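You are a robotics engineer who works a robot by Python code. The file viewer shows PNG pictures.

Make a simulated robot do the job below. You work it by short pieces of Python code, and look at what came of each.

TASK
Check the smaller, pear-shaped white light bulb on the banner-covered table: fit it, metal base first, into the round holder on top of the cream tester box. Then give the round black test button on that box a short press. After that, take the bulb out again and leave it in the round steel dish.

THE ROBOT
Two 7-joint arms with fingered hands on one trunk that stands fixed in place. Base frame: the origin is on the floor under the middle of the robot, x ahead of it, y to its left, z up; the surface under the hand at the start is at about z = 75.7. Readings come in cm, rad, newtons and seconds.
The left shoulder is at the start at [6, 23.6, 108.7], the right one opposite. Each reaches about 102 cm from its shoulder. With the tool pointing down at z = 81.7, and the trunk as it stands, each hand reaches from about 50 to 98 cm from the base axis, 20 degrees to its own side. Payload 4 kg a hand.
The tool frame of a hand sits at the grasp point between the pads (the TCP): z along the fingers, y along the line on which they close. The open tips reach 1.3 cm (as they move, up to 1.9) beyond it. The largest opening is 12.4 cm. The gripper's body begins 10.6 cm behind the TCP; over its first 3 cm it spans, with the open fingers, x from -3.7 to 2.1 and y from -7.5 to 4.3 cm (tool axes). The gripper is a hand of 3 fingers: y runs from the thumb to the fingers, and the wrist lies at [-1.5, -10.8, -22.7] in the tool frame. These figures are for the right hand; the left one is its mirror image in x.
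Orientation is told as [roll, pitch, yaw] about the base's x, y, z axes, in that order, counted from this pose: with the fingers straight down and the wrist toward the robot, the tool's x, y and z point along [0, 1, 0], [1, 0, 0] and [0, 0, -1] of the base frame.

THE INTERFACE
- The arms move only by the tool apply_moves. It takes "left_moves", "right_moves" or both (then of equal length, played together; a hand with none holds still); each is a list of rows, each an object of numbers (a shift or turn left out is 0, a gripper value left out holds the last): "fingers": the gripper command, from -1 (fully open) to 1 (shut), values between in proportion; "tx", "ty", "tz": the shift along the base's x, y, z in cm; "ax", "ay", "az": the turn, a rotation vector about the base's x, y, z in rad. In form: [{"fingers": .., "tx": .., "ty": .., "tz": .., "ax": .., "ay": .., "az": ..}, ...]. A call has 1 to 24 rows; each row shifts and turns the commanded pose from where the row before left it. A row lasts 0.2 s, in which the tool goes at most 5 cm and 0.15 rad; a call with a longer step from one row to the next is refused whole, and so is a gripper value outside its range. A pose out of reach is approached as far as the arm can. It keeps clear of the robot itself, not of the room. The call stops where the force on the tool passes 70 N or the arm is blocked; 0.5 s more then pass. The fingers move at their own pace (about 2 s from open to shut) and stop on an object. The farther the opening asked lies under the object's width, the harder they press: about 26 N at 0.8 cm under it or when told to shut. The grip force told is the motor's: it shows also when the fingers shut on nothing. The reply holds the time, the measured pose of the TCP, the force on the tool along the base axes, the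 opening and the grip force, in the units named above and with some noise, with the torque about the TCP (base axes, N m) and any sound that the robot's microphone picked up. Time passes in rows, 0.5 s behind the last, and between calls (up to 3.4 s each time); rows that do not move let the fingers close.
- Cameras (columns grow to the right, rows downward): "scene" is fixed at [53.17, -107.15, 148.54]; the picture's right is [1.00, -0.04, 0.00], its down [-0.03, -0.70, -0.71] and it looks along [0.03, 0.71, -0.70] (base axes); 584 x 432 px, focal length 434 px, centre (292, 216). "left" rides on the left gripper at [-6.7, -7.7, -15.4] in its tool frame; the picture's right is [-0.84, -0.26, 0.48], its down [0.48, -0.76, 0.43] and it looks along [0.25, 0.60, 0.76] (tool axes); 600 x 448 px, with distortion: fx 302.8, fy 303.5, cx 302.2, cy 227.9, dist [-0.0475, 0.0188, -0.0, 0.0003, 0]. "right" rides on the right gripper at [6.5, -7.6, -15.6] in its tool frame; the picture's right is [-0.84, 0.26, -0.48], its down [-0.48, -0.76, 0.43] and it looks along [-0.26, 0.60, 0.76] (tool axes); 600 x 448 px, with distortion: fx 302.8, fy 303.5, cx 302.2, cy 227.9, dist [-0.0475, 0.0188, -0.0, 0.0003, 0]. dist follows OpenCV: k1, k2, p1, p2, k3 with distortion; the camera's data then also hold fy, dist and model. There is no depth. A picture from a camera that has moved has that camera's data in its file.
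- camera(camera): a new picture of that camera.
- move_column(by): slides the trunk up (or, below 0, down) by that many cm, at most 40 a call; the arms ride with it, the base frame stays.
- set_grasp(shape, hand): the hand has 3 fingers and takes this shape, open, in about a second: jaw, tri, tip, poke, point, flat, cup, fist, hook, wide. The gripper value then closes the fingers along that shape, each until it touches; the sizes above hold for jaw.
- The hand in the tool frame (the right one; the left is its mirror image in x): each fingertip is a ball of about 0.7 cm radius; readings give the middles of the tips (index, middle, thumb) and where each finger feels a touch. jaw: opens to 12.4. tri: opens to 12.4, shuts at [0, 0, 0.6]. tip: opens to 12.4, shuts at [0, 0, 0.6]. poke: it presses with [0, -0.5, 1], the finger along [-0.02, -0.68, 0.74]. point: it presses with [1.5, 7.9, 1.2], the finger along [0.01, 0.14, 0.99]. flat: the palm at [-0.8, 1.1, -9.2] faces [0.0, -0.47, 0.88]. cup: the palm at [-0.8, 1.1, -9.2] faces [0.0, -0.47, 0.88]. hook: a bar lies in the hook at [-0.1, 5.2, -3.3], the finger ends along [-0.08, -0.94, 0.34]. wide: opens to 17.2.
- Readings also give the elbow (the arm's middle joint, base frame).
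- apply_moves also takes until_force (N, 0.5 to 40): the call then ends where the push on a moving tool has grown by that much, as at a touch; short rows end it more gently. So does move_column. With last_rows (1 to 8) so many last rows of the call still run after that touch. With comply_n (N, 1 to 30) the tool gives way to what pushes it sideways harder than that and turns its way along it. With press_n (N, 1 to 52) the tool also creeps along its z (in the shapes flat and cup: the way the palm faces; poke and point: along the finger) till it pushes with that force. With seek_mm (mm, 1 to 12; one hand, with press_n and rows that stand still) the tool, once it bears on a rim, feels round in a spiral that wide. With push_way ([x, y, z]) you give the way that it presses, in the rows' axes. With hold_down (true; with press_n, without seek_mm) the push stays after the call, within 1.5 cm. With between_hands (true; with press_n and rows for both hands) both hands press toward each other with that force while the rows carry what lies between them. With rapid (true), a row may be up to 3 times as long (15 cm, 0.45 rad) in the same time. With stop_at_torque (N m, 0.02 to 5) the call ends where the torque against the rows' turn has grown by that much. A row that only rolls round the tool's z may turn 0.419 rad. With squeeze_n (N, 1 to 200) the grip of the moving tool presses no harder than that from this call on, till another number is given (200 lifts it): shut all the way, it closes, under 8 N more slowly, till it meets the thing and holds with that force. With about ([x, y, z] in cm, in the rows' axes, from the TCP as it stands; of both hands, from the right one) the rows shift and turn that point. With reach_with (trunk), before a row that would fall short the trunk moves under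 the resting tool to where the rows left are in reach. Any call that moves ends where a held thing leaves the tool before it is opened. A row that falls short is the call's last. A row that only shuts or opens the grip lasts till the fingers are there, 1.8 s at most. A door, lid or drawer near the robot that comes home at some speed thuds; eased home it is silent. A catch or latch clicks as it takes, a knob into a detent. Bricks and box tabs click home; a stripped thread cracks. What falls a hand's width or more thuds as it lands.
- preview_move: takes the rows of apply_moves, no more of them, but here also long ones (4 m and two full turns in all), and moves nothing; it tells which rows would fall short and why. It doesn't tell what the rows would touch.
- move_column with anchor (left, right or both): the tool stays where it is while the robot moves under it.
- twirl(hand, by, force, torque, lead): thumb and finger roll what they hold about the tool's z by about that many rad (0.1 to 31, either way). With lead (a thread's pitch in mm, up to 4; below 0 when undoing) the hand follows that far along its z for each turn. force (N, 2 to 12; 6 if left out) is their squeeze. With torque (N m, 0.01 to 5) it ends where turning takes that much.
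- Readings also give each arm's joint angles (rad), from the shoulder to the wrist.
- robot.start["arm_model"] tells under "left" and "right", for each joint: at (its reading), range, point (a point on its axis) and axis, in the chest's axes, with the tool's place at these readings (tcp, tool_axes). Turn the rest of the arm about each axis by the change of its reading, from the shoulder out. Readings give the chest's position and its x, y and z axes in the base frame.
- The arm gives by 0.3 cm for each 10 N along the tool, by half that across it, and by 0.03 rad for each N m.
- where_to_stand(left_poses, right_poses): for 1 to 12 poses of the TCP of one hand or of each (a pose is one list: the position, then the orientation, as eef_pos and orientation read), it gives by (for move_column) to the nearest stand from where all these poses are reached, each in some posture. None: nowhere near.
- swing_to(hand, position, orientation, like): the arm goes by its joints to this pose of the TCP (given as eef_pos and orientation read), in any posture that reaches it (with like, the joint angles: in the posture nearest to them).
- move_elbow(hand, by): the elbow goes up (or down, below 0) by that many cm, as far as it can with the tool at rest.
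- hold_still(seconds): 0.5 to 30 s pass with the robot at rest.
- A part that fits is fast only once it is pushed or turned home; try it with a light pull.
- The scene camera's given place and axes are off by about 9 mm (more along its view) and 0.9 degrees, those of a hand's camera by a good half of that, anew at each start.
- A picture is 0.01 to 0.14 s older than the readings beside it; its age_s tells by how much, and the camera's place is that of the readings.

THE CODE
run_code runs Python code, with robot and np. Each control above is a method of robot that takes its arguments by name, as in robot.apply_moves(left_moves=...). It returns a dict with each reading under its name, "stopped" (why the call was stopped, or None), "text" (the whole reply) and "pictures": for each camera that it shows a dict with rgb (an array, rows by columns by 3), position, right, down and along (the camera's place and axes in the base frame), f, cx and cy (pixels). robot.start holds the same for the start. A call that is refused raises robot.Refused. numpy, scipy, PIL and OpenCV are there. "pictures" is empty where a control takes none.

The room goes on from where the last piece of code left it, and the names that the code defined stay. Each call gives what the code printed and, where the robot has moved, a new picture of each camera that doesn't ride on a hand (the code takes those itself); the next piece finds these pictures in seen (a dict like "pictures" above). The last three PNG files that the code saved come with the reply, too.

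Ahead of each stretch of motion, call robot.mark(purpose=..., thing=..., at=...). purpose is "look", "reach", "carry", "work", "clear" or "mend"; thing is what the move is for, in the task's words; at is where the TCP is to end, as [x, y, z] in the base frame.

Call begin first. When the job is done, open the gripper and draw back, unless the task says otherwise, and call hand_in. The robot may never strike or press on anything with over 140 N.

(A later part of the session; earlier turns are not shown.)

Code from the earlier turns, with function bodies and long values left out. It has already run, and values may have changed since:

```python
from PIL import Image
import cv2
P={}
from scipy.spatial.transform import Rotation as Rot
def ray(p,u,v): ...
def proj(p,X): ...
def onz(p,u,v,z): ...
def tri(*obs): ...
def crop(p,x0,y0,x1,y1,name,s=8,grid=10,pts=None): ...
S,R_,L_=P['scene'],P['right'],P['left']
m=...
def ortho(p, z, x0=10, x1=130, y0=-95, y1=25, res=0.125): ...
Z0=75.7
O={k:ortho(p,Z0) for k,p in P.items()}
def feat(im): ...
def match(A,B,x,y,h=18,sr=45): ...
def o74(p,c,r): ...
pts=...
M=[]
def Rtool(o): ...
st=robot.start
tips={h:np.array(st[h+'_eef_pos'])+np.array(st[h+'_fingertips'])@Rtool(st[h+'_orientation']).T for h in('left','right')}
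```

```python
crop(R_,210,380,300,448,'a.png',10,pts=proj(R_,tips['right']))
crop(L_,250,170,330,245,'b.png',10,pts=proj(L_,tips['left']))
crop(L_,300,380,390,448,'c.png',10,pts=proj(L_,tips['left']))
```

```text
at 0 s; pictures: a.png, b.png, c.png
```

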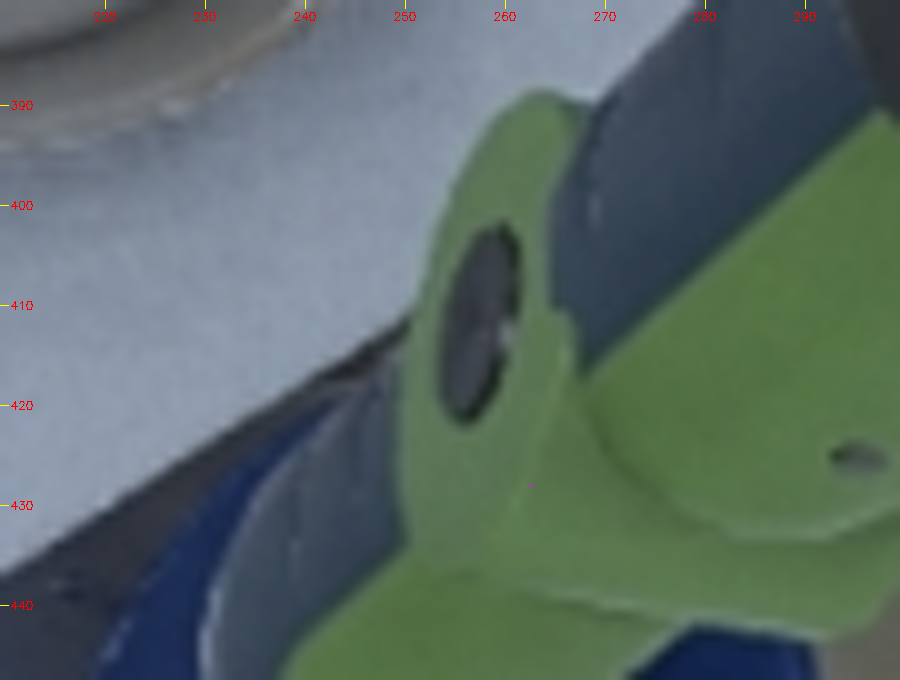

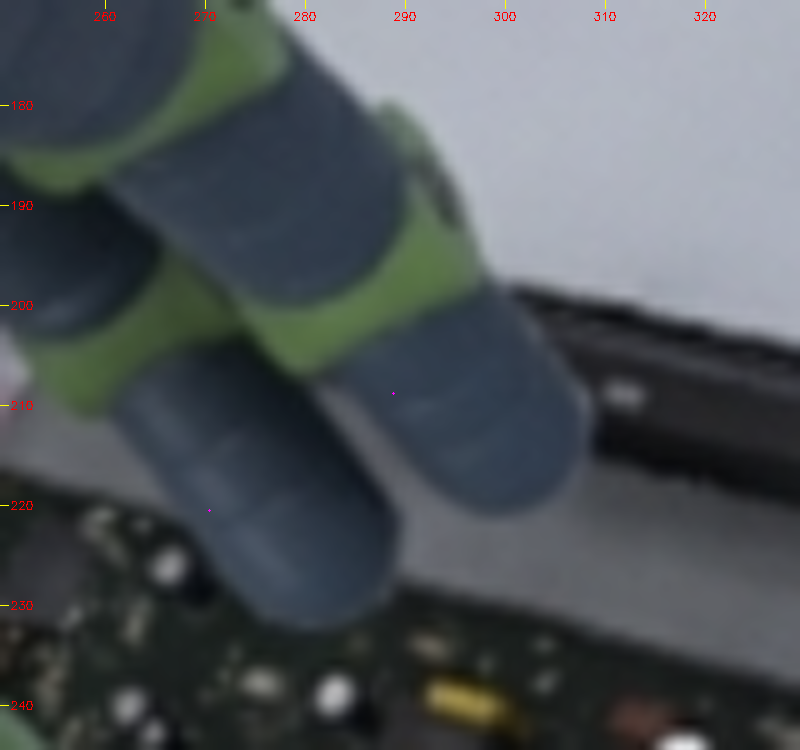

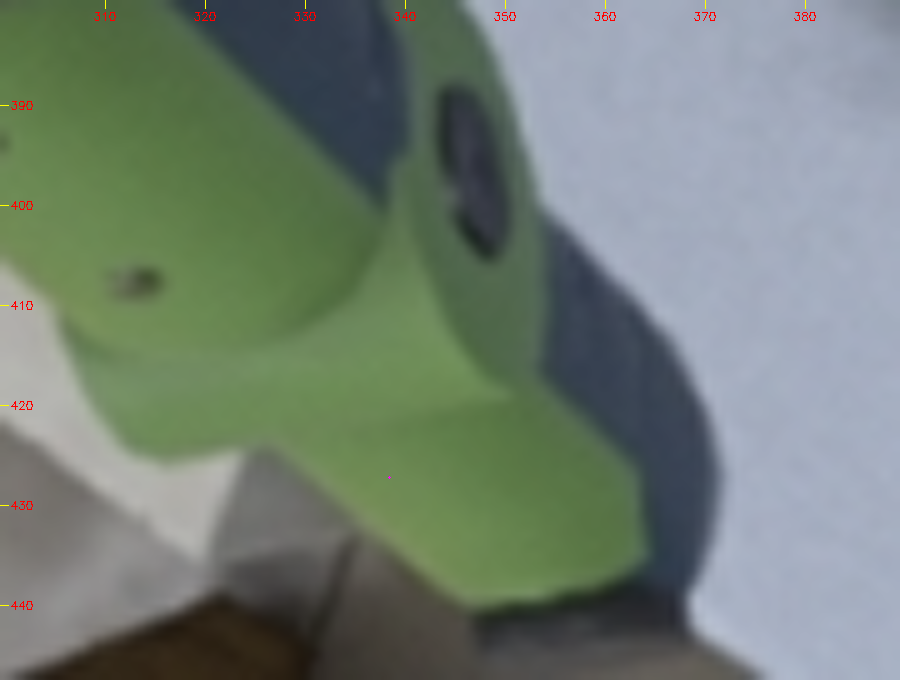

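```python
from scipy.optimize import least_squares
def corr(p,e):
    Rc=np.stack([p['right'],p['down'],p['along']],1).astype(float)
    U,_,Vt=np.linalg.svd(Rc);Rc=U@Vt
    Rn=Rc@Rot.from_rotvec(e[3:6]).as_matrix()
    q=dict(p); q['position']=np.array(p['position'])+Rc@e[:3]; q['right'],q['down'],q['along']=Rn.T
    return q
obs=[]
for k,a,b,s,_ in M:
    if s>0.9: obs.append((k,proj(R_,a)[0],proj(P[k],b)[0]))
tipobs=[('right','right',0,(304.6,210.2),1),('right','right',1,(324.2,221.3),1),('right','right',2,(246,443),4),
('left','left',0,(299.3,211.8),1),('left','left',1,(280.3,223.2),1),('left','left',2,(355,427),4),
('scene','right',1,(263.7,177.5),1),('scene','right',2,(168.2,175.5),1),('scene','left',0,(392.5,61.5),1),('scene','left',2,(336.7,61.3),1)]
RT={h:Rtool(st[h+'_orientation']) for h in ('left','right')}
def res(x):
    C={k:corr(P[k],x[6*i:6*i+6]) for i,k in enumerate(['scene','right','left'])}
    z=x[18]; r=[]
    for k,ua,ub in obs:
        r+=list((proj(C[k],onz(C['right'],*ua,z))[0]-ub)/0.4)
    for c,h,i,uv,s in tipobs:
        off=np.array([0,x[19],x[20]]) if i<2 else np.array([0,x[21],x[22]])
        r+=list((proj(C[c],tips[h][i]+RT[h]@off)[0]-uv)/s)
    for k in('holder','button','screwA','screwB','screwC','screwD','globe'):
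        a,b=m[k]; X,_=tri((C['scene'],*a),(C['right'],*b)); r+=list((proj(C['scene'],X)[0]-a)/.4)
    r+=list(x[0:3]/[.5,.5,.9])+list(x[3:6]/.01)
    for j in(6,12): r+=list(x[j:j+3]/[.3,.3,.5])+list(x[j+3:j+6]/.007)
    r+=[(z-75.7)/.5]+list(x[19:23]/.2)
    return np.array(r)
x0=np.zeros(23);x0[18]=75.7
sol=least_squares(res,x0);x=sol.x;print(x[:18].reshape(3,6),x[18:],sol.cost,len(sol.fun))
print(np.sqrt(np.diag(np.linalg.inv(sol.jac.T@sol.jac))))
print(sol.fun[2*len(obs):2*len(obs)+20])
E={k:x[6*i:6*i+6].copy() for i,k in enumerate(['scene','right','left'])}
C={k:corr(P[k],E[k]) for k in P}; ZT=x[18]
for k,(a,b) in m.items(): print(k,*tri((C['scene'],*a),(C['right'],*b)))
# cabinet top front edge
def plane(p,a,b):
    o,d1=ray(p,*a);_,d2=ray(p,*b);n=np.cross(d1,d2);return o,n/np.linalg.norm(n)
o,n=plane(C['right'],(533,0),(600,72))
for uv in[(432,331),(500,240),(583,128)]:
    o2,d=ray(C['scene'],*uv);print('cab',o2+d*((o-o2)@n)/(d@n))
print('table back edge',onz(C['right'],252,0,ZT),onz(C['right'],378,230,ZT))
```

```text
[[-0.411 -0.067 -1.282  0.006 -0.013  0.002]
 [ 0.365  0.097  0.957 -0.002  0.014  0.004]
 [-0.72  -0.113 -0.355  0.001  0.001  0.001]] [75.679 -0.044  0.05  -0.075  0.161] 17.734209833871123 101
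[0.24  0.219 0.32  0.003 0.003 0.002 0.099 0.12  0.179 0.002 0.002 0.001
 0.116 0.124 0.211 0.002 0.004 0.003 0.187 0.132 0.137 0.135 0.148]
[-0.116  0.07   0.379  0.139  0.143 -0.431 -0.563 -0.122  0.133  0.002
 -0.277 -0.128 -0.108  0.247 -0.502 -0.376  0.194  0.463  0.246 -0.188]
holder [ 85.467 -41.72   83.365] [0.01, 0.01]
button [ 77.566 -45.701  80.922] [0.02, 0.02]
screwA [ 84.772 -35.972  80.805] [0.0, 0.0]
screwB [ 74.027 -46.677  80.803] [0.01, 0.01]
screwC [ 80.523 -53.172  80.797] [0.03, 0.03]
screwD [ 91.154 -42.509  80.836] [0.03, 0.03]
spot1 [ 68.064 -54.488  75.678] [0.01, 0.01]
spot2 [ 67.925 -58.511  75.666] [0.03, 0.03]
idot [ 58.546 -62.757  75.602] [0.02, 0.02]
globe [ 61.983 -68.413  78.889] [0.15, 0.15]
dish [ 46.626 -60.333  78.632] [0.11, 0.11]
spot3 [ 59.635 -48.016  75.596] [0.0, 0.0]
spot4 [ 50.606 -48.148  75.798] [0.04, 0.04]
cab [ 61.819 -93.679 125.009]
cab [ 69.183 -85.965 124.766]
cab [ 83.97  -70.396 124.277]
table back edge [148.594 -28.168  75.679] [ 87.267 -89.786  75.679]
at 0 s; pictures: none, as the robot has not moved
```

```python
nn=np.array([1,-1,0])/2**.5
def onplane(p,u,v,n,c):
    o,d=ray(p,u,v);return o+d*(c-o@n)/(d@n)
for uv in [(352,116),(378,89),(408,53),(447,10),(540,8),(408,212)]: print('cab',uv,onplane(C['right'],*uv,nn,109.6))
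# bulb silhouettes
sil={'scene':[(340,326.4),(335,326.9),(330,329.7),(326.3,334.6),(324.6,341),(324.6,346),(326,351.5),(328.3,355.5),(332,361),(337,367.7),(340.7,374.3),(345,326.9),(350,330),(354,334.7),(356.7,340),(357.7,345.5),(357.7,352),(357.9,360),(358.3,367.5),(343.8,378.5),(346,383),(359.4,374),(360.4,379),(353.3,388.6)],
'right':[(269.5,273),(270.5,267),(274,261.5),(280,257.8),(286,257),(292,258),(298,261.7),(302,267),(306,271.5),(309.5,275),(271.5,281),(276,286.3),(282,289.4),(288,290.3),(294,289.4),(300,288.9),(305,288.7),(313,276.3),(312,288.8),(317.6,282)]}
def fitsph(obs):
    def f(x):
        r=[]
        for p,uvs in obs:
            for uv in uvs:
                o,d=ray(p,*uv); r.append(np.linalg.norm(np.cross(x[:3]-o,d))-x[3])
        return np.array(r)
    o,d=ray(obs[0][0],*np.mean(obs[0][1],0))
    s=least_squares(f,np.r_[o+d*40,3]); return s.x,s.fun
sp,rr=fitsph([(C['right'],[sil['right'][i] for i in(0,1,2,3,4,5,6,10,11,12,13)]),(C['scene'],[sil['scene'][i] for i in(0,1,2,3,4,5,11,12,13,14)])]);print(sp,rr)
G=sp[:3]
for z in (76.8,77,77.3): 
    b=onz(C['scene'],353.4,384.5,z); print('base end',b,b-G,np.linalg.norm(b-G),proj(C['right'],b))
b=onz(C['scene'],349.5,372.5,77.5);print(b,b-G)
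# dish
rim=[(256,275.3),(217,310),(295,305),(256,341.3),(228,287),(285,284),(226,331),(286,329)]
rimr=[(210,286.3),(158.3,340),(261.5,338),(210,393.5)]
def fitcirc(obs,x0):
    def f(x): return np.array([np.linalg.norm(onz(p,*uv,x[2])[:2]-x[:2])-x[3] for p,uvs in obs for uv in uvs])
    s=least_squares(f,x0);return s.x,s.fun
print(fitcirc([(C['scene'],rim),(C['right'],rimr)],[47,-60,79,7]))
print(fitcirc([(C['scene'],[(259,288.3),(224.5,316),(289.5,314),(236,296),(282,296.5)]),(C['right'],[(207,298),(165.5,340),(249,338),(207,381.5)])],[47,-60,76,6]))
print('hole',fitcirc([(C['scene'],[(428.7,216),(442.7,217.6),(435,212.2),(436,221.4)]),(C['right'],[(206.9,101),(222,105),(212,96.8),(216.5,108.8)])],[85,-41,83,1.5]))
print('outer',fitcirc([(C['scene'],[(425.7,216),(445.4,218),(435,210.3),(436,223.4)]),(C['right'],[(203.8,101),(225,105.5),(212,94.8),(217,111.3)])],[85,-41,83,2]))
```

```text
cab (352, 116) [ 89.569 -65.429  95.683]
cab (378, 89) [ 89.276 -65.722 102.872]
cab (408, 53) [ 89.416 -65.581 110.111]
cab (447, 10) [ 89.274 -65.724 117.373]
cab (540, 8) [ 82.724 -72.273 124.295]
cab (408, 212) [ 74.406 -80.592  95.784]
[ 62.032 -68.419  78.692   2.977] [ 0.     0.04   0.052  0.006 -0.052 -0.017  0.054 -0.018 -0.02   0.024
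  0.134  0.006  0.058  0.041 -0.029 -0.108 -0.093  0.051 -0.034 -0.083
 -0.013]
base end [ 63.599 -75.147  76.8  ] [ 1.567 -6.728 -1.892] 7.162319796651312 [[312.914 284.451]]
base end [ 63.569 -75.237  77.   ] [ 1.537 -6.818 -1.692] 7.191222339238963 [[313.787 284.482]]
base end [ 63.524 -75.373  77.3  ] [ 1.492 -6.954 -1.392] 7.24706537185826 [[315.103 284.53 ]]
[ 63.11  -73.316  77.5  ] [ 1.078 -4.897 -1.192]
(array([ 46.854, -60.59 ,  79.772,   7.41 ]), array([-0.002,  0.028, -0.079, -0.033,  0.013,  0.043, -0.003,  0.101,
       -0.019, -0.012, -0.011, -0.026]))
(array([ 46.919, -60.617,  77.228,   6.176]), array([-0.111,  0.224,  0.003,  0.05 , -0.027,  0.009,  0.067,  0.074,
       -0.29 ]))
hole (array([ 85.456, -41.776,  83.426,   1.485]), array([-0.008, -0.014, -0.046, -0.039, -0.001,  0.002,  0.056,  0.049]))
outer (array([ 85.396, -41.799,  83.451,   2.09 ]), array([-0.02 , -0.009, -0.025, -0.036,  0.007,  0.007,  0.03 ,  0.046]))
at 0 s; pictures: none, as the robot has not moved
```

```python
B0=np.array([[0,1,0],[1,0,0],[0,0,-1.]]).T
def rpy(R): return Rot.from_matrix(R@B0.T).as_euler('xyz')
def Rd(r,p,y): return Rtool(np.radians([r,p,y]))
last=st
def pose(r=None):
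    r=r or last; return np.array(r['right_eef_pos'],float),Rtool(r['right_orientation'])
def torows(p0,R0,poses,f=None):
    rows=[]
    for i,(p,R) in enumerate(poses):
        d=p-p0; w=Rot.from_matrix(R@R0.T).as_rotvec()
        row=dict(tx=d[0],ty=d[1],tz=d[2],ax=w[0],ay=w[1],az=w[2])
        if f is not None: row['fingers']=f[i] if hasattr(f,'__len__') else f
        rows.append({k:float(v) for k,v in row.items()}); p0,R0=p,R
    return rows
def ease(n):
    t=np.arange(1,n+1)/n; return 0.6*(0.5-0.5*np.cos(np.pi*t))+0.4*t
def bez(ctrl,s):
    c=[np.array(a,float) for a in ctrl]
    while len(c)>1: c=[(1-s)*a+s*b for a,b in zip(c[:-1],c[1:])]
    return c[0]
def path(ctrl,R0,R1,n,r0=0,r1=1):
    w=Rot.from_matrix(R1@R0.T).as_rotvec(); out=[]
    for s in ease(n):
        q=np.clip((s-r0)/(r1-r0),0,1)
        out.append((bez(ctrl,s),Rot.from_rotvec(w*q).as_matrix()@R0))
    return out
def steps(rows): return max(np.linalg.norm([r['tx'],r['ty'],r['tz']]) for r in rows),max(np.linalg.norm([r['ax'],r['ay'],r['az']]) for r in rows)
def show(r):
    global last; last=r
    print('stopped:',r['stopped'])
    print('\n'.join(l for l in r['text'].split('\n') if not l.startswith(('left','chest'))))
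H=np.array([85.44,-41.78,83.43]); BT=np.array([77.57,-45.70,81.0]); D=np.array([46.87,-60.6,76.0])
Rg=Rd(-35,0,12.7); Ri=Rd(41.4,0,-35)
pg=G-1.0*Rg[:,2]; pi_=H+[0,0,5.3]-1.0*Ri[:,2]
p0,R0=pose()
seq=[(pg-9*Rg[:,2],Rg),(pg,Rg),(pg+[0,2,10],Rg),(pi_+[0,0,6],Ri),(pi_,Ri)]
r=robot.preview_move(right_moves=torows(p0,R0,seq));print(r['text'])
print(robot.where_to_stand(right_poses=[list(map(float,np.r_[p,rpy(R)])) for p,R in seq])['text'])
```

```text
every row is in reach
right fingertips at the last pose, as now bent (base frame): [[91.2, -45.4, 89.8], [90.5, -46.5, 88.6], [79.4, -38.2, 89.4]]
by: 0.0
at 0 s; pictures: scene
```

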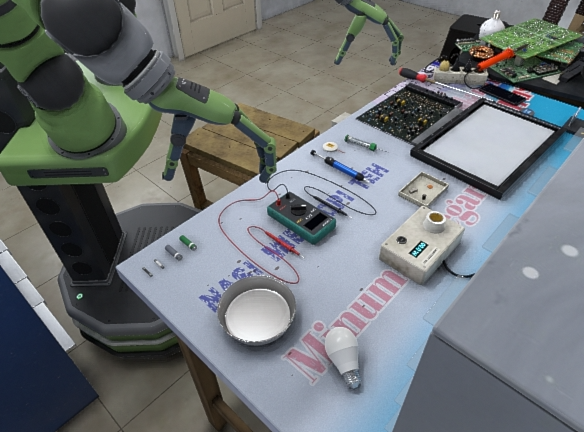

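```python
p0,R0=pose()
pre=pg-7.5*Rg[:,2]
ps=path([p0,pre-9*Rg[:,2],pre],R0,Rg,10,0,.9)
rows=torows(p0,R0,ps,np.linspace(-1,-0.42,10));print(steps(rows))
robot.mark(purpose='reach',thing='pear-shaped white light bulb',at=[float(v) for v in pg])
r=robot.apply_moves(right_moves=rows);show(r)
cmd=(pre.copy(),Rg.copy())
def snap(c='right'):
    r=robot.camera(camera=c); p=r['pictures'][c]; p=dict(p); p['reading']={k:v for k,v in r.items() if k not in('pictures','text')}; return p
R1=snap(); S1=snap('scene')
print(pre,rpy(Rg),R1['reading'].keys())
Image.fromarray(R1['rgb']).resize((1200,896),Image.LANCZOS).save('a.png')
```

```text
(np.float64(4.649772390738922), np.float64(0.09596758989418179))
stopped: None
t: 3.4
right_eef_pos: [60.85, -63.42, 85.78]
right_orientation: [-0.614, -0.003, 0.225]
right_contact_force: [0.6, -0.1, 0.2]
right_wrist_torque: [-0.02, 0.02, 0.01]
right_grip_width: 8.73
right_grip_force: 0.1
right_shape: jaw
right_fingertips: [[0.79, 5.11, 0.44], [-0.9, 5.09, 0.46], [-0.04, -5.17, 0.39]]
right_joint angles: [0.614, 0.527, -0.014, 1.881, 0.035, -0.312, -1.251]
right_elbow: [25.06, -47.51, 134.51]
right joints allow a turn about the tool's z of: [5.934, -3.316]
trunk travel left (down, up): [-45.0, 14.0]
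[ 60.96  -63.663  85.655] [-0.611  0.     0.222] dict_keys(['stopped', 'taken'])
at 3 s; pictures: scene, a.png
```

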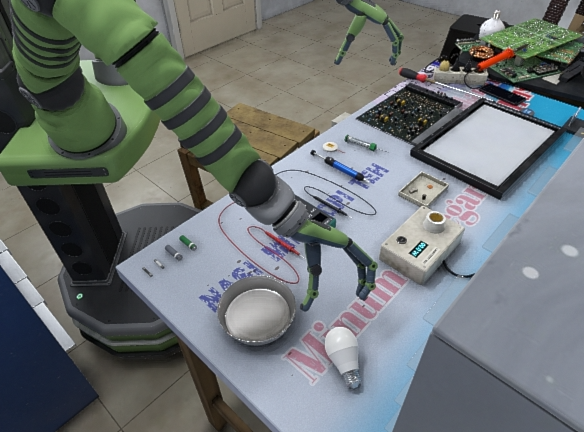

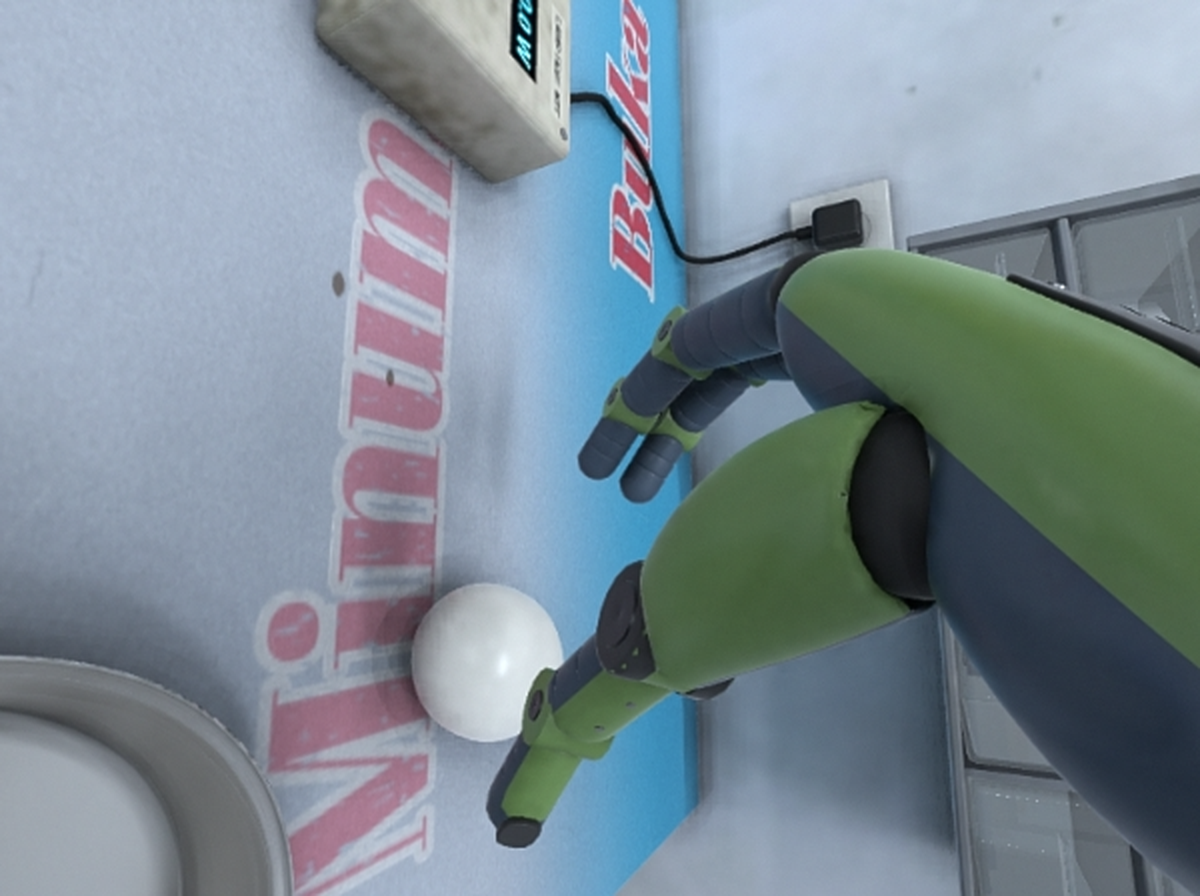

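```python
c1=corr(R1,E['right'])
def sphpts(p,X,r,n=40):
    d=X-p['position'];L=np.linalg.norm(d);d/=L;u=np.cross(d,[0,0,1]);u/=np.linalg.norm(u);v=np.cross(d,u)
    t=np.linspace(0,2*np.pi,n);rr=r*np.sqrt(1-r*r/L/L)
    return proj(p,X-d*r*r/L+rr*(np.outer(np.cos(t),u)+np.outer(np.sin(t),v)))
p1,Rm1=pose(); tp=p1+np.array(last['right_fingertips'])@Rm1.T
pts=np.vstack([sphpts(c1,G,2.98)]+[sphpts(c1,t,.7,20) for t in tp]+[proj(c1,np.array([[68.064,-54.488,75.68],[67.925,-58.511,75.67],[58.546,-62.757,75.68],[80.523,-53.172,80.8]]))])
crop(c1,130,200,350,440,'a.png',4,pts=pts); crop(c1,150,0,330,210,'b.png',4,pts=pts)
cs=corr(S1,E['scene'])
crop(cs,290,260,400,400,'c.png',7,pts=np.vstack([sphpts(cs,G,2.98)]+[sphpts(cs,t,.7,20) for t in tp]))
print(pts[-4:])
```

```text
[[165.207 141.2  ]
 [191.293 188.231]
 [141.09  315.847]
 [279.791  65.966]]
at 3 s; pictures: a.png, b.png, c.png
```

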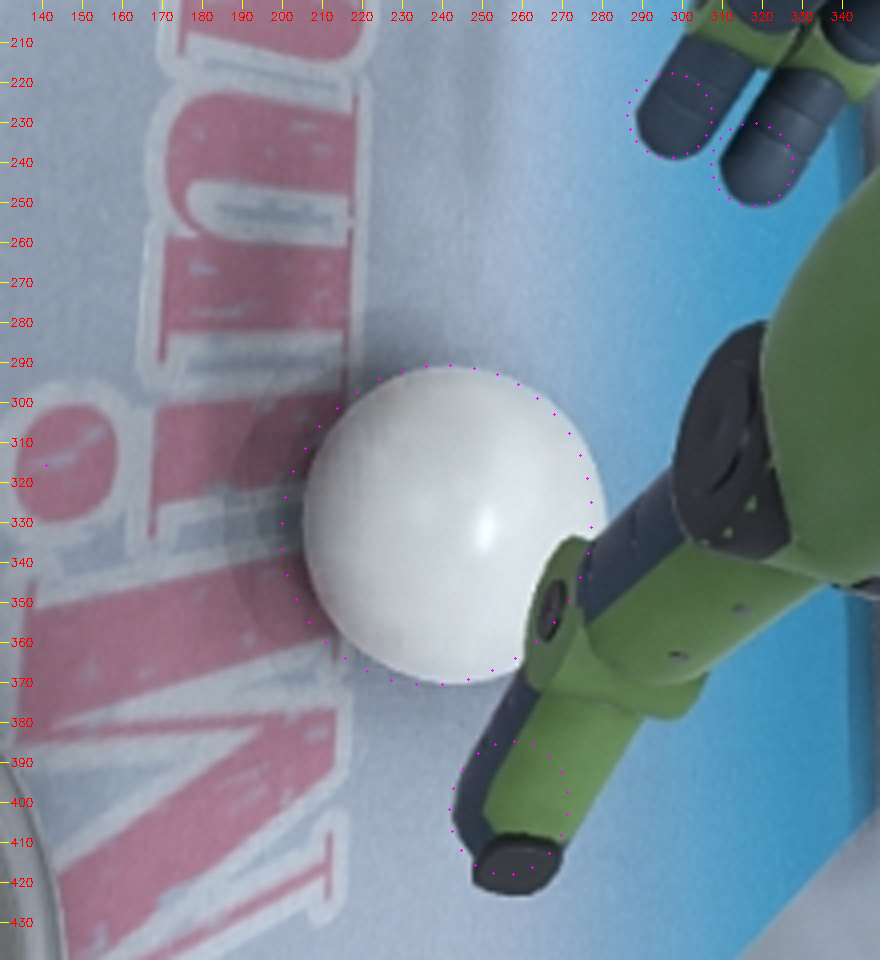

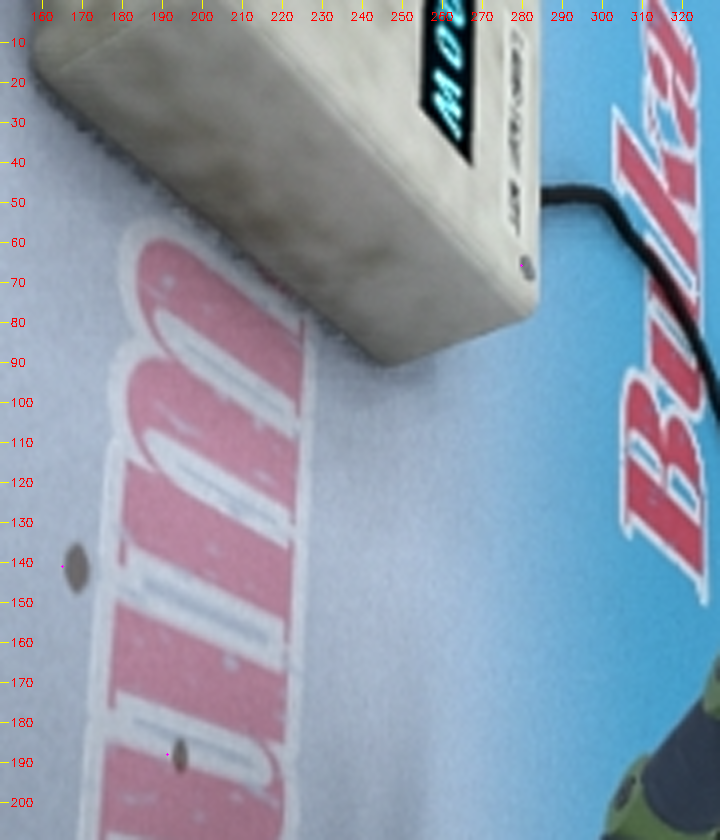

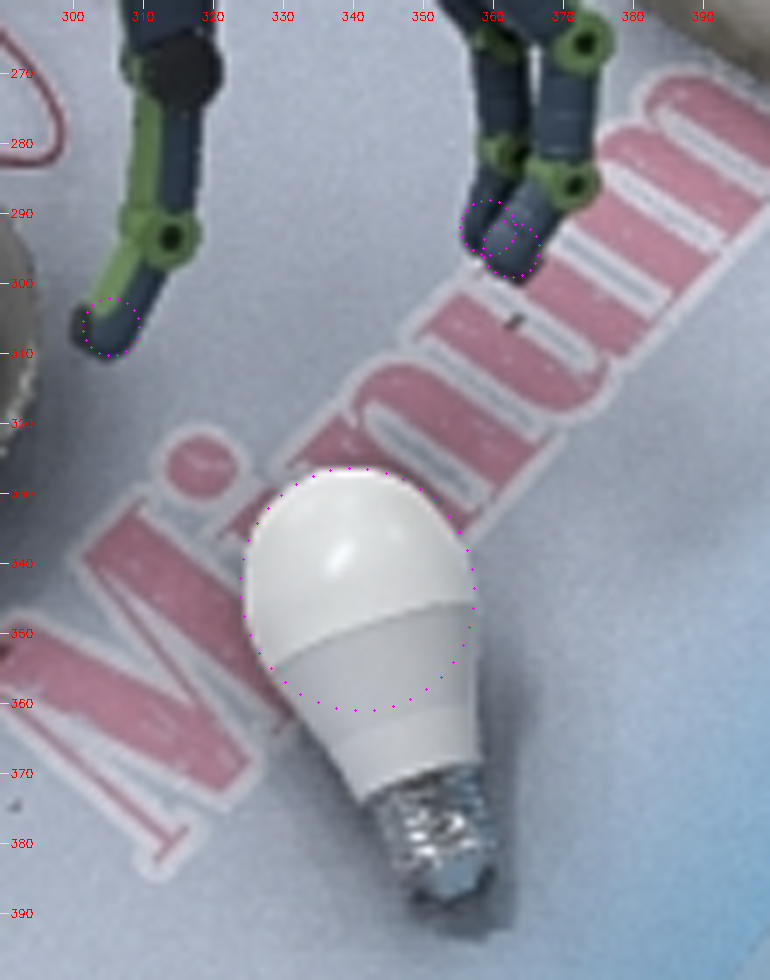

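```python
R1b=snap(); print(R1['position'],R1b['position'],R1['along'],R1b['along'],R1b['reading'],R1['age_s'],R1b['age_s'])
print(np.abs(R1b['rgb'].astype(float)-R1['rgb']).mean())
c1=corr(R1b,E['right'])
Oa=ortho(c1,ZT); Ob=ortho(C['right'],ZT); Oc=ortho(C['scene'],ZT)
M1=[]
for x_,y_ in [(58.5,-62.8),(68,-54.5),(67.9,-58.5),(71,-56),(74,-53.5),(64.5,-61),(56,-67),(54,-66.5),(94,-62),(97,-58),(100,-54)]:
    a,b,s=match(Oa,Ob,x_,y_,h=14,sr=12); a2,b2,s2=match(Oa,Oc,x_,y_,h=14,sr=12)
    a[2]=b[2]=b2[2]=ZT
    print((x_,y_),(b-a)[:2],round(s,2),(b2-a2)[:2],round(s2,2))
    M1.append((proj(c1,a)[0],proj(C['right'],b)[0],s,proj(C['scene'],b2)[0],s2))
crop(c1,130,200,350,440,'a.png',4,pts=sphpts(c1,G,2.98))
```

```text
[ 50.35 -51.17  94.76] [ 50.35 -51.17  94.76] [ 0.728 -0.496 -0.474] [ 0.728 -0.496 -0.474] {'stopped': None, 'taken': ''} 0.033 0.033
4.659423363095238
(58.5, -62.8) [-0.287  0.168] 0.98 [-0.278  0.133] 0.89
(68, -54.5) [-0.31   0.174] 0.98 [-0.304  0.156] 0.98
(67.9, -58.5) [-0.284  0.129] 0.99 [-0.292  0.11 ] 0.99
(71, -56) [-0.295  0.085] 0.99 [-0.308  0.071] 0.99
(74, -53.5) [-0.349  0.146] 0.99 [-0.344  0.149] 0.99
(64.5, -61) [-0.261  0.161] 0.97 [-0.264  0.137] 0.97
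(56, -67) [-0.136  0.11 ] 0.91 [-0.168  0.079] 0.92
(54, -66.5) [ 1.5  -0.25] 0 [ 1.5   -0.375] 0
(94, -62) [-0.486  0.181] 0.99 [ 0.316 -0.631] 0.44
(97, -58) [-0.565  0.145] 0.99 [-1.5  1.5] 0
(100, -54) [-1.074  0.16 ] 0.95 [1.414 0.926] 0.48
at 3 s; pictures: a.png
```

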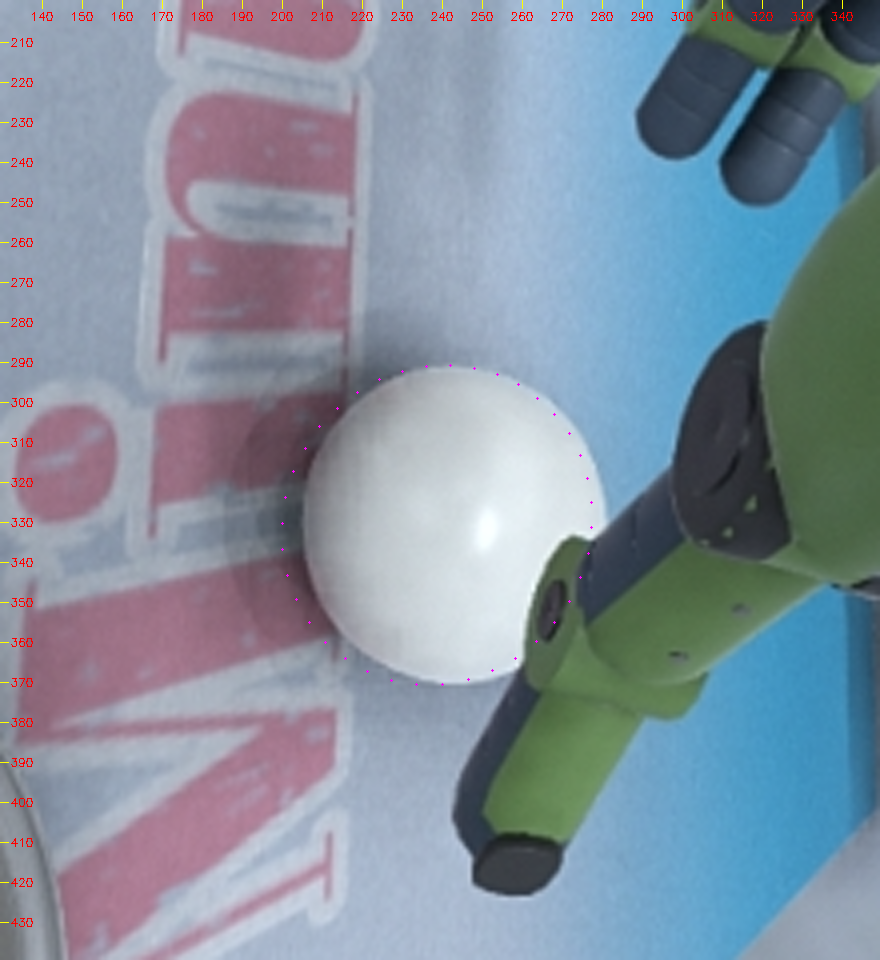

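```python
IM={'S':('scene',S),'R0':('right',R_),'L0':('left',L_),'R1':('right',R1b)}
TAB=[]  # table point tracks: list of dict img->uv
for k,ua,ub in obs: TAB.append({'R0':ua,{'scene':'S','left':'L0'}[k]:ub})
for i,(a,b,s,c,s2) in enumerate(M1):
    if s>.96:
        t={'R1':a,'R0':b}
        if s2>.95: t['S']=c
        TAB.append(t)
FREE={k:{'S':m[k][0],'R0':m[k][1]} for k in('holder','button','screwA','screwB','screwC','screwD')}
FREE['screwC']['R1']=(281.4,66.4)
TIP=[]
for c,h,i,uv,s in tipobs: TIP.append(({'scene':'S','right':'R0','left':'L0'}[c],tips[h][i],RT[h],i,uv,s,'R0' if h=='right' else 'L0'))
for i,uv,s in[(0,(298.4,229.2),.8),(1,(319.2,241.2),.8),(2,(257.5,402),3)]: TIP.append(('R1',tp[i],Rm1,i,uv,s,'R1'))
for i,uv,s in[(0,(359.2,292.6),.7),(1,(363,296),.7),(2,(305,306.3),.7)]: TIP.append(('S',tp[i],Rm1,i,uv,s,'R1'))
SPH={'R0':[sil['right'][i] for i in(0,1,2,3,4,5,6,10,11,12,13)],'S':[sil['scene'][i] for i in(0,1,2,3,4,5,11,12,13)],
'R1':[(205.3,330),(242,291),(280.8,328),(243,370.3),(216,302.5),(268.5,301),(216,359.5)]}
def BA():
    hs=[k for k in IM if IM[k][0]!='scene']
    def cams(x):
        Ee={k:x[6*i:6*i+6] for i,k in enumerate(['scene','right','left'])}
        return {k:corr(p,Ee[c]+(x[27+6*hs.index(k):33+6*hs.index(k)] if k in hs else 0)) for k,(c,p) in IM.items()},Ee
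    def f(x):
        Cc,Ee=cams(x); z=x[18]; r=[]
        for t in TAB:
            ks=list(t); X=onz(Cc[ks[0]],*t[ks[0]],z)
            for k in ks[1:]: r+=list((proj(Cc[k],X)[0]-t[k])/.5)
        for t in FREE.values():
            X,_=tri(*[(Cc[k],*uv) for k,uv in t.items()])
            for k,uv in t.items(): r+=list((proj(Cc[k],X)[0]-uv)/.5)
        for k,X,Rm,i,uv,s,hk in TIP:
            off=np.array([0,x[19],x[20]]) if i<2 else np.array([0,x[21],x[22]])
            cam=corr(IM[k][1],Ee[IM[k][0]]) if k==hk else Cc[k]
            r+=list((proj(cam,X+Rm@off)[0]-uv)/s)
        for k,uvs in SPH.items():
            for uv in uvs:
                o,d=ray(Cc[k],*uv); r.append((np.linalg.norm(np.cross(x[23:26]-o,d))-x[26])/.1)
        r.append((x[25]-x[26]-z)/.1)
        r+=list(x[0:3]/[.5,.5,.9])+list(x[3:6]/.01)
        for j in(6,12): r+=list(x[j:j+3]/[.3,.3,.6])+list(x[j+3:j+6]/.007)
        r+=[(z-75.7)/.3]+list(x[19:23]/.1)
        r+=list((x[27:].reshape(-1,6)/[.06,.06,.06,.002,.002,.002]).ravel())
        return np.array(r)
    x0=np.r_[E['scene'],E['right'],E['left'],75.7,0,0,0,0,G,3,np.zeros(6*len(hs))]
    s=least_squares(f,x0); Cc,Ee=cams(s.x)
    print(s.cost,len(s.fun));print(s.x[:18].reshape(3,6),s.x[18:27]);print(s.x[27:].reshape(-1,6))
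    for k,t in FREE.items(): print(k,*tri(*[(Cc[j],*uv) for j,uv in t.items()]))
    return s.x,Cc,Ee
xx,CC,E2=BA()
```

```text
24.932543044739585 197
[[-0.465 -0.154 -1.319  0.006 -0.012  0.002]
 [ 0.294  0.048  0.858 -0.002  0.014  0.004]
 [-0.703 -0.146 -0.405  0.002 -0.001 -0.   ]] [ 75.779   0.022   0.022  -0.04    0.022  62.068 -68.416  78.821   2.973]
[[ 0.019 -0.01   0.027  0.     0.001  0.   ]
 [-0.002  0.004 -0.008 -0.     0.001 -0.   ]
 [-0.035  0.022 -0.028 -0.001 -0.001  0.   ]]
holder [ 85.529 -41.706  83.466] [0.01, 0.01]
button [ 77.623 -45.685  81.021] [0.02, 0.02]
screwA [ 84.838 -35.959  80.903] [0.01, 0.01]
screwB [ 74.082 -46.659  80.898] [0.01, 0.01]
screwC [ 80.591 -53.148  80.859] [0.03, 0.05, 0.03]
screwD [ 91.216 -42.503  80.946] [0.03, 0.03]
at 3 s; pictures: none, as the robot has not moved
```

```python
E=E2; G=xx[23:26].copy(); ZT=xx[18]; H=np.array([85.50,-41.75,83.5]); BT=np.array([77.62,-45.69,81.05])
pg=G-0.42*Rg[:,2]+0.04*Rg[:,0]
p0,R0=pose()
rows=torows(p0,R0,path([p0,pg],R0,Rg,5),[-.42,-.42,-.42,-.38,-.3])+[dict(fingers=-.3),dict(fingers=1.0)]
robot.mark(purpose='reach',thing='pear-shaped white light bulb',at=[float(v) for v in pg])
r=robot.apply_moves(right_moves=rows,squeeze_n=16);show(r);print(pg)
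R2=snap();S2=snap('scene')
Image.fromarray(R2['rgb']).resize((1200,896),Image.LANCZOS).save('a.png')
crop(S2,290,280,400,400,'b.png',8)
```

```text
stopped: None
t: 6.2
right_eef_pos: [62.12, -68.28, 79.31]
right_orientation: [-0.613, 0.0, 0.225]
right_contact_force: [-0.6, 0.6, 0.6]
right_mean force: [-0.02, 0.1, 0.36]
right_wrist_torque: [-0.02, -0.03, -0.01]
right_grip_width: 5.67
right_grip_force: 16.2
right_shape: jaw
right_fingertips: [[0.82, 3.38, 0.47], [-0.85, 3.48, 0.49], [0.06, -3.26, 0.72]]
right_touch: [[0.64, 2.98, 0.59], [-0.75, 3.24, 0.63], [0.29, -1.65, -1.39]]
right_joint angles: [0.756, 0.698, 0.063, 1.712, -0.106, -0.309, -1.199]
right_elbow: [26.84, -51.57, 128.13]
right joints allow a turn about the tool's z of: [5.76, -3.142]
trunk travel left (down, up): [-45.0, 14.0]
[ 62.007 -68.149  79.142]
at 6 s; pictures: scene, a.png, b.png
```

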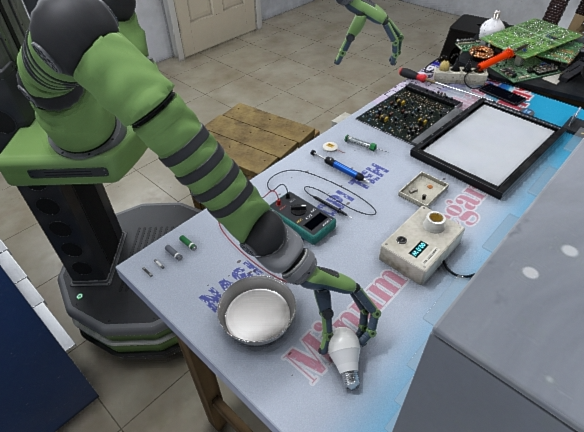

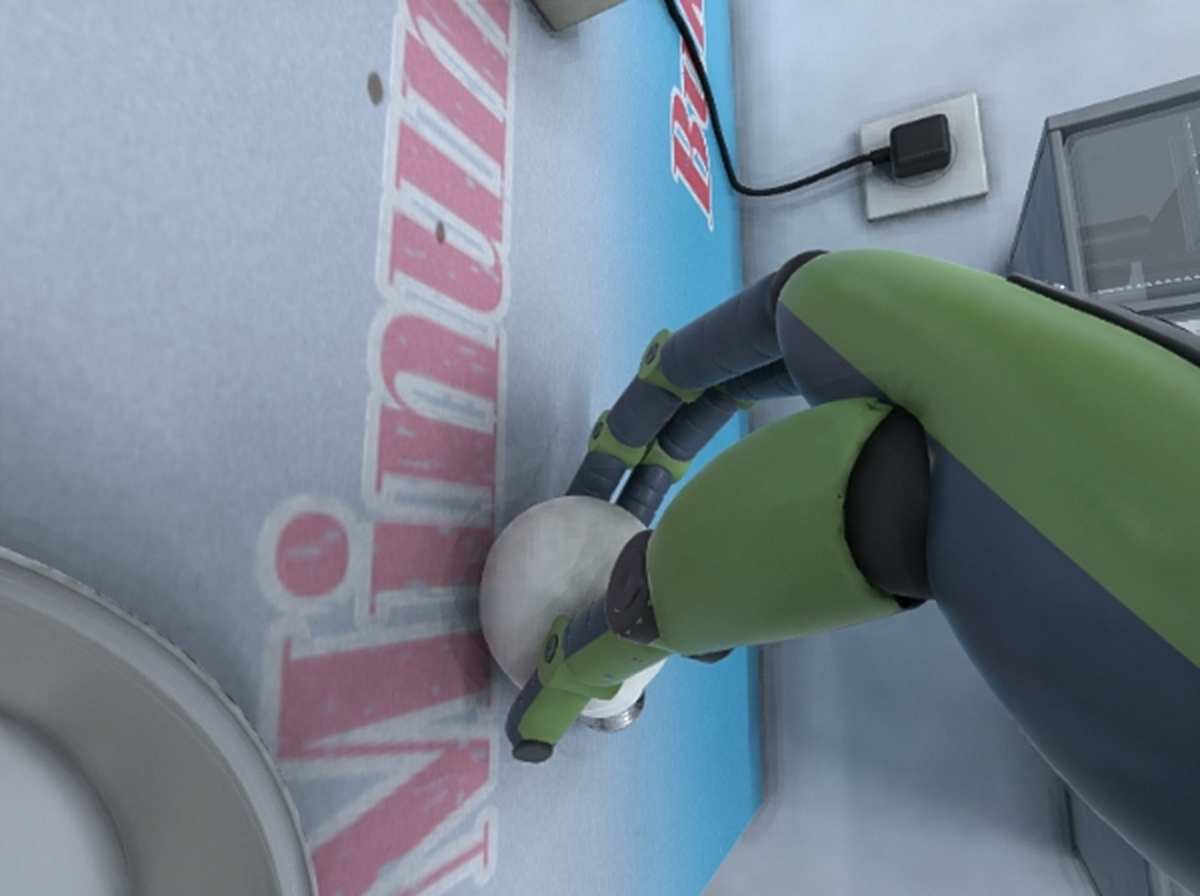

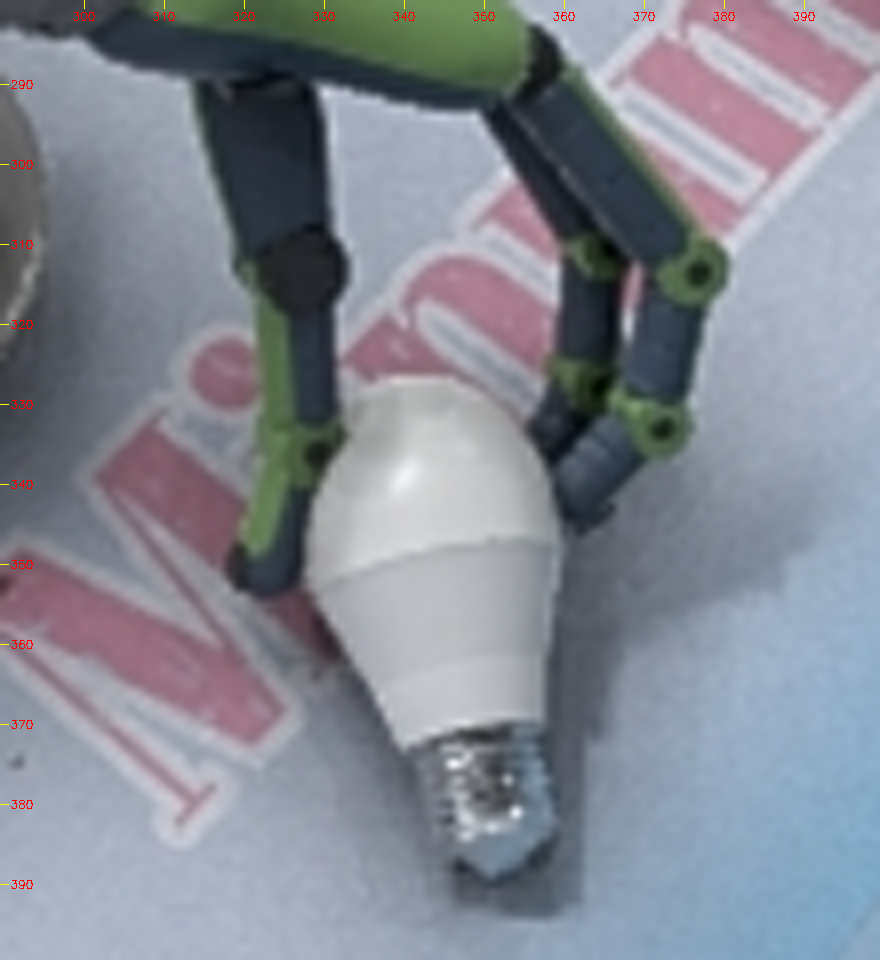

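```python
def profile(q):
    r,s1,r2,s2,r3,s3,rb,s4,s5=q
    th=np.linspace(np.pi,np.arccos(s1/r),30)
    return np.vstack([np.c_[r*np.cos(th),r*np.sin(th)],[[s2,r2],[s3,r3],[s3+.01,rb],[s4,rb],[s5,.35],[s5+.001,0]]])
def sdf2(pts,pr):
    a=pr[:-1];b=pr[1:];ab=b-a
    t=np.clip(((pts[:,None]-a)*ab).sum(-1)/(ab*ab).sum(-1),0,1)
    d=np.linalg.norm(pts[:,None]-(a+t[...,None]*ab),axis=-1).min(1)
    ins=pts[:,1]<np.interp(pts[:,0],pr[:,0],pr[:,1],left=-1,right=-1)
    return np.where(ins,-d,d)
def raydist(p,uv,g,a,pr):
    o,d=ray(p,*uv); t0=(g+2.5*a-o)@d
    def ev(ts):
        X=o+np.outer(ts,d)-g; s=X@a; return sdf2(np.c_[s,np.linalg.norm(X-np.outer(s,a),axis=1)],pr)
    ts=t0+np.linspace(-7,7,57);v=ev(ts);ts=ts[v.argmin()]+np.linspace(-.25,.25,41)
    return ev(ts).min()
def ax(u): return np.array([np.cos(u[1])*np.cos(u[0]),np.cos(u[1])*np.sin(u[0]),np.sin(u[1])])
q0=np.array([2.97,1.0,1.8,3.8,1.5,5.1,1.33,7.1,7.8])
def f(x):
    pr=profile(x[5:]);a=ax(x[3:5])
    r=[raydist(CC[k],uv,x[:3],a,pr)/.06 for k,uvs in(('S',sil['scene']+[(348.5,386.5),(359.6,385)]),('R0',sil['right']),('R1',SPH['R1'])) for uv in uvs]
    return np.r_[r,(x[5:]-q0)/[.05,.2,.2,.2,.1,.2,.03,.2,.2],(x[2]+x[12]*a[2]-x[11]*np.hypot(a[0],a[1])-ZT)/.1]
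s=least_squares(f,np.r_[G,-1.35,-.23,q0],diff_step=1e-4);print(s.x,s.cost);Q=s.x[5:];PR=profile(Q);A0=ax(s.x[3:5]);print(A0)
def bulbpts(p,g,a):
    u=np.cross(a,g-p['position']);u/=np.linalg.norm(u);v=np.cross(a,u)
    out=[sphpts(p,g,Q[0],30)]
    t=np.linspace(0,2*np.pi,24)
    for s_,r_ in PR[[-7,-6,-5,-3,-2]]: out.append(proj(p,g+s_*a+r_*(np.outer(np.cos(t),u)+np.outer(np.sin(t),v))))
    return np.vstack(out)
crop(CC['S'],315,315,375,400,'a.png',11,pts=bulbpts(CC['S'],s.x[:3],A0))
crop(S2,315,315,375,400,'b.png',11)
crop(R2,230,235,350,385,'c.png',7)
```

```text
[ 62.057 -68.421  78.822  -1.314  -0.278   2.975   0.932   1.869   3.852
   1.504   5.156   1.326   6.975   7.841] 31.22837207775138
[ 0.244 -0.93  -0.274]
at 6 s; pictures: a.png, b.png, c.png
```

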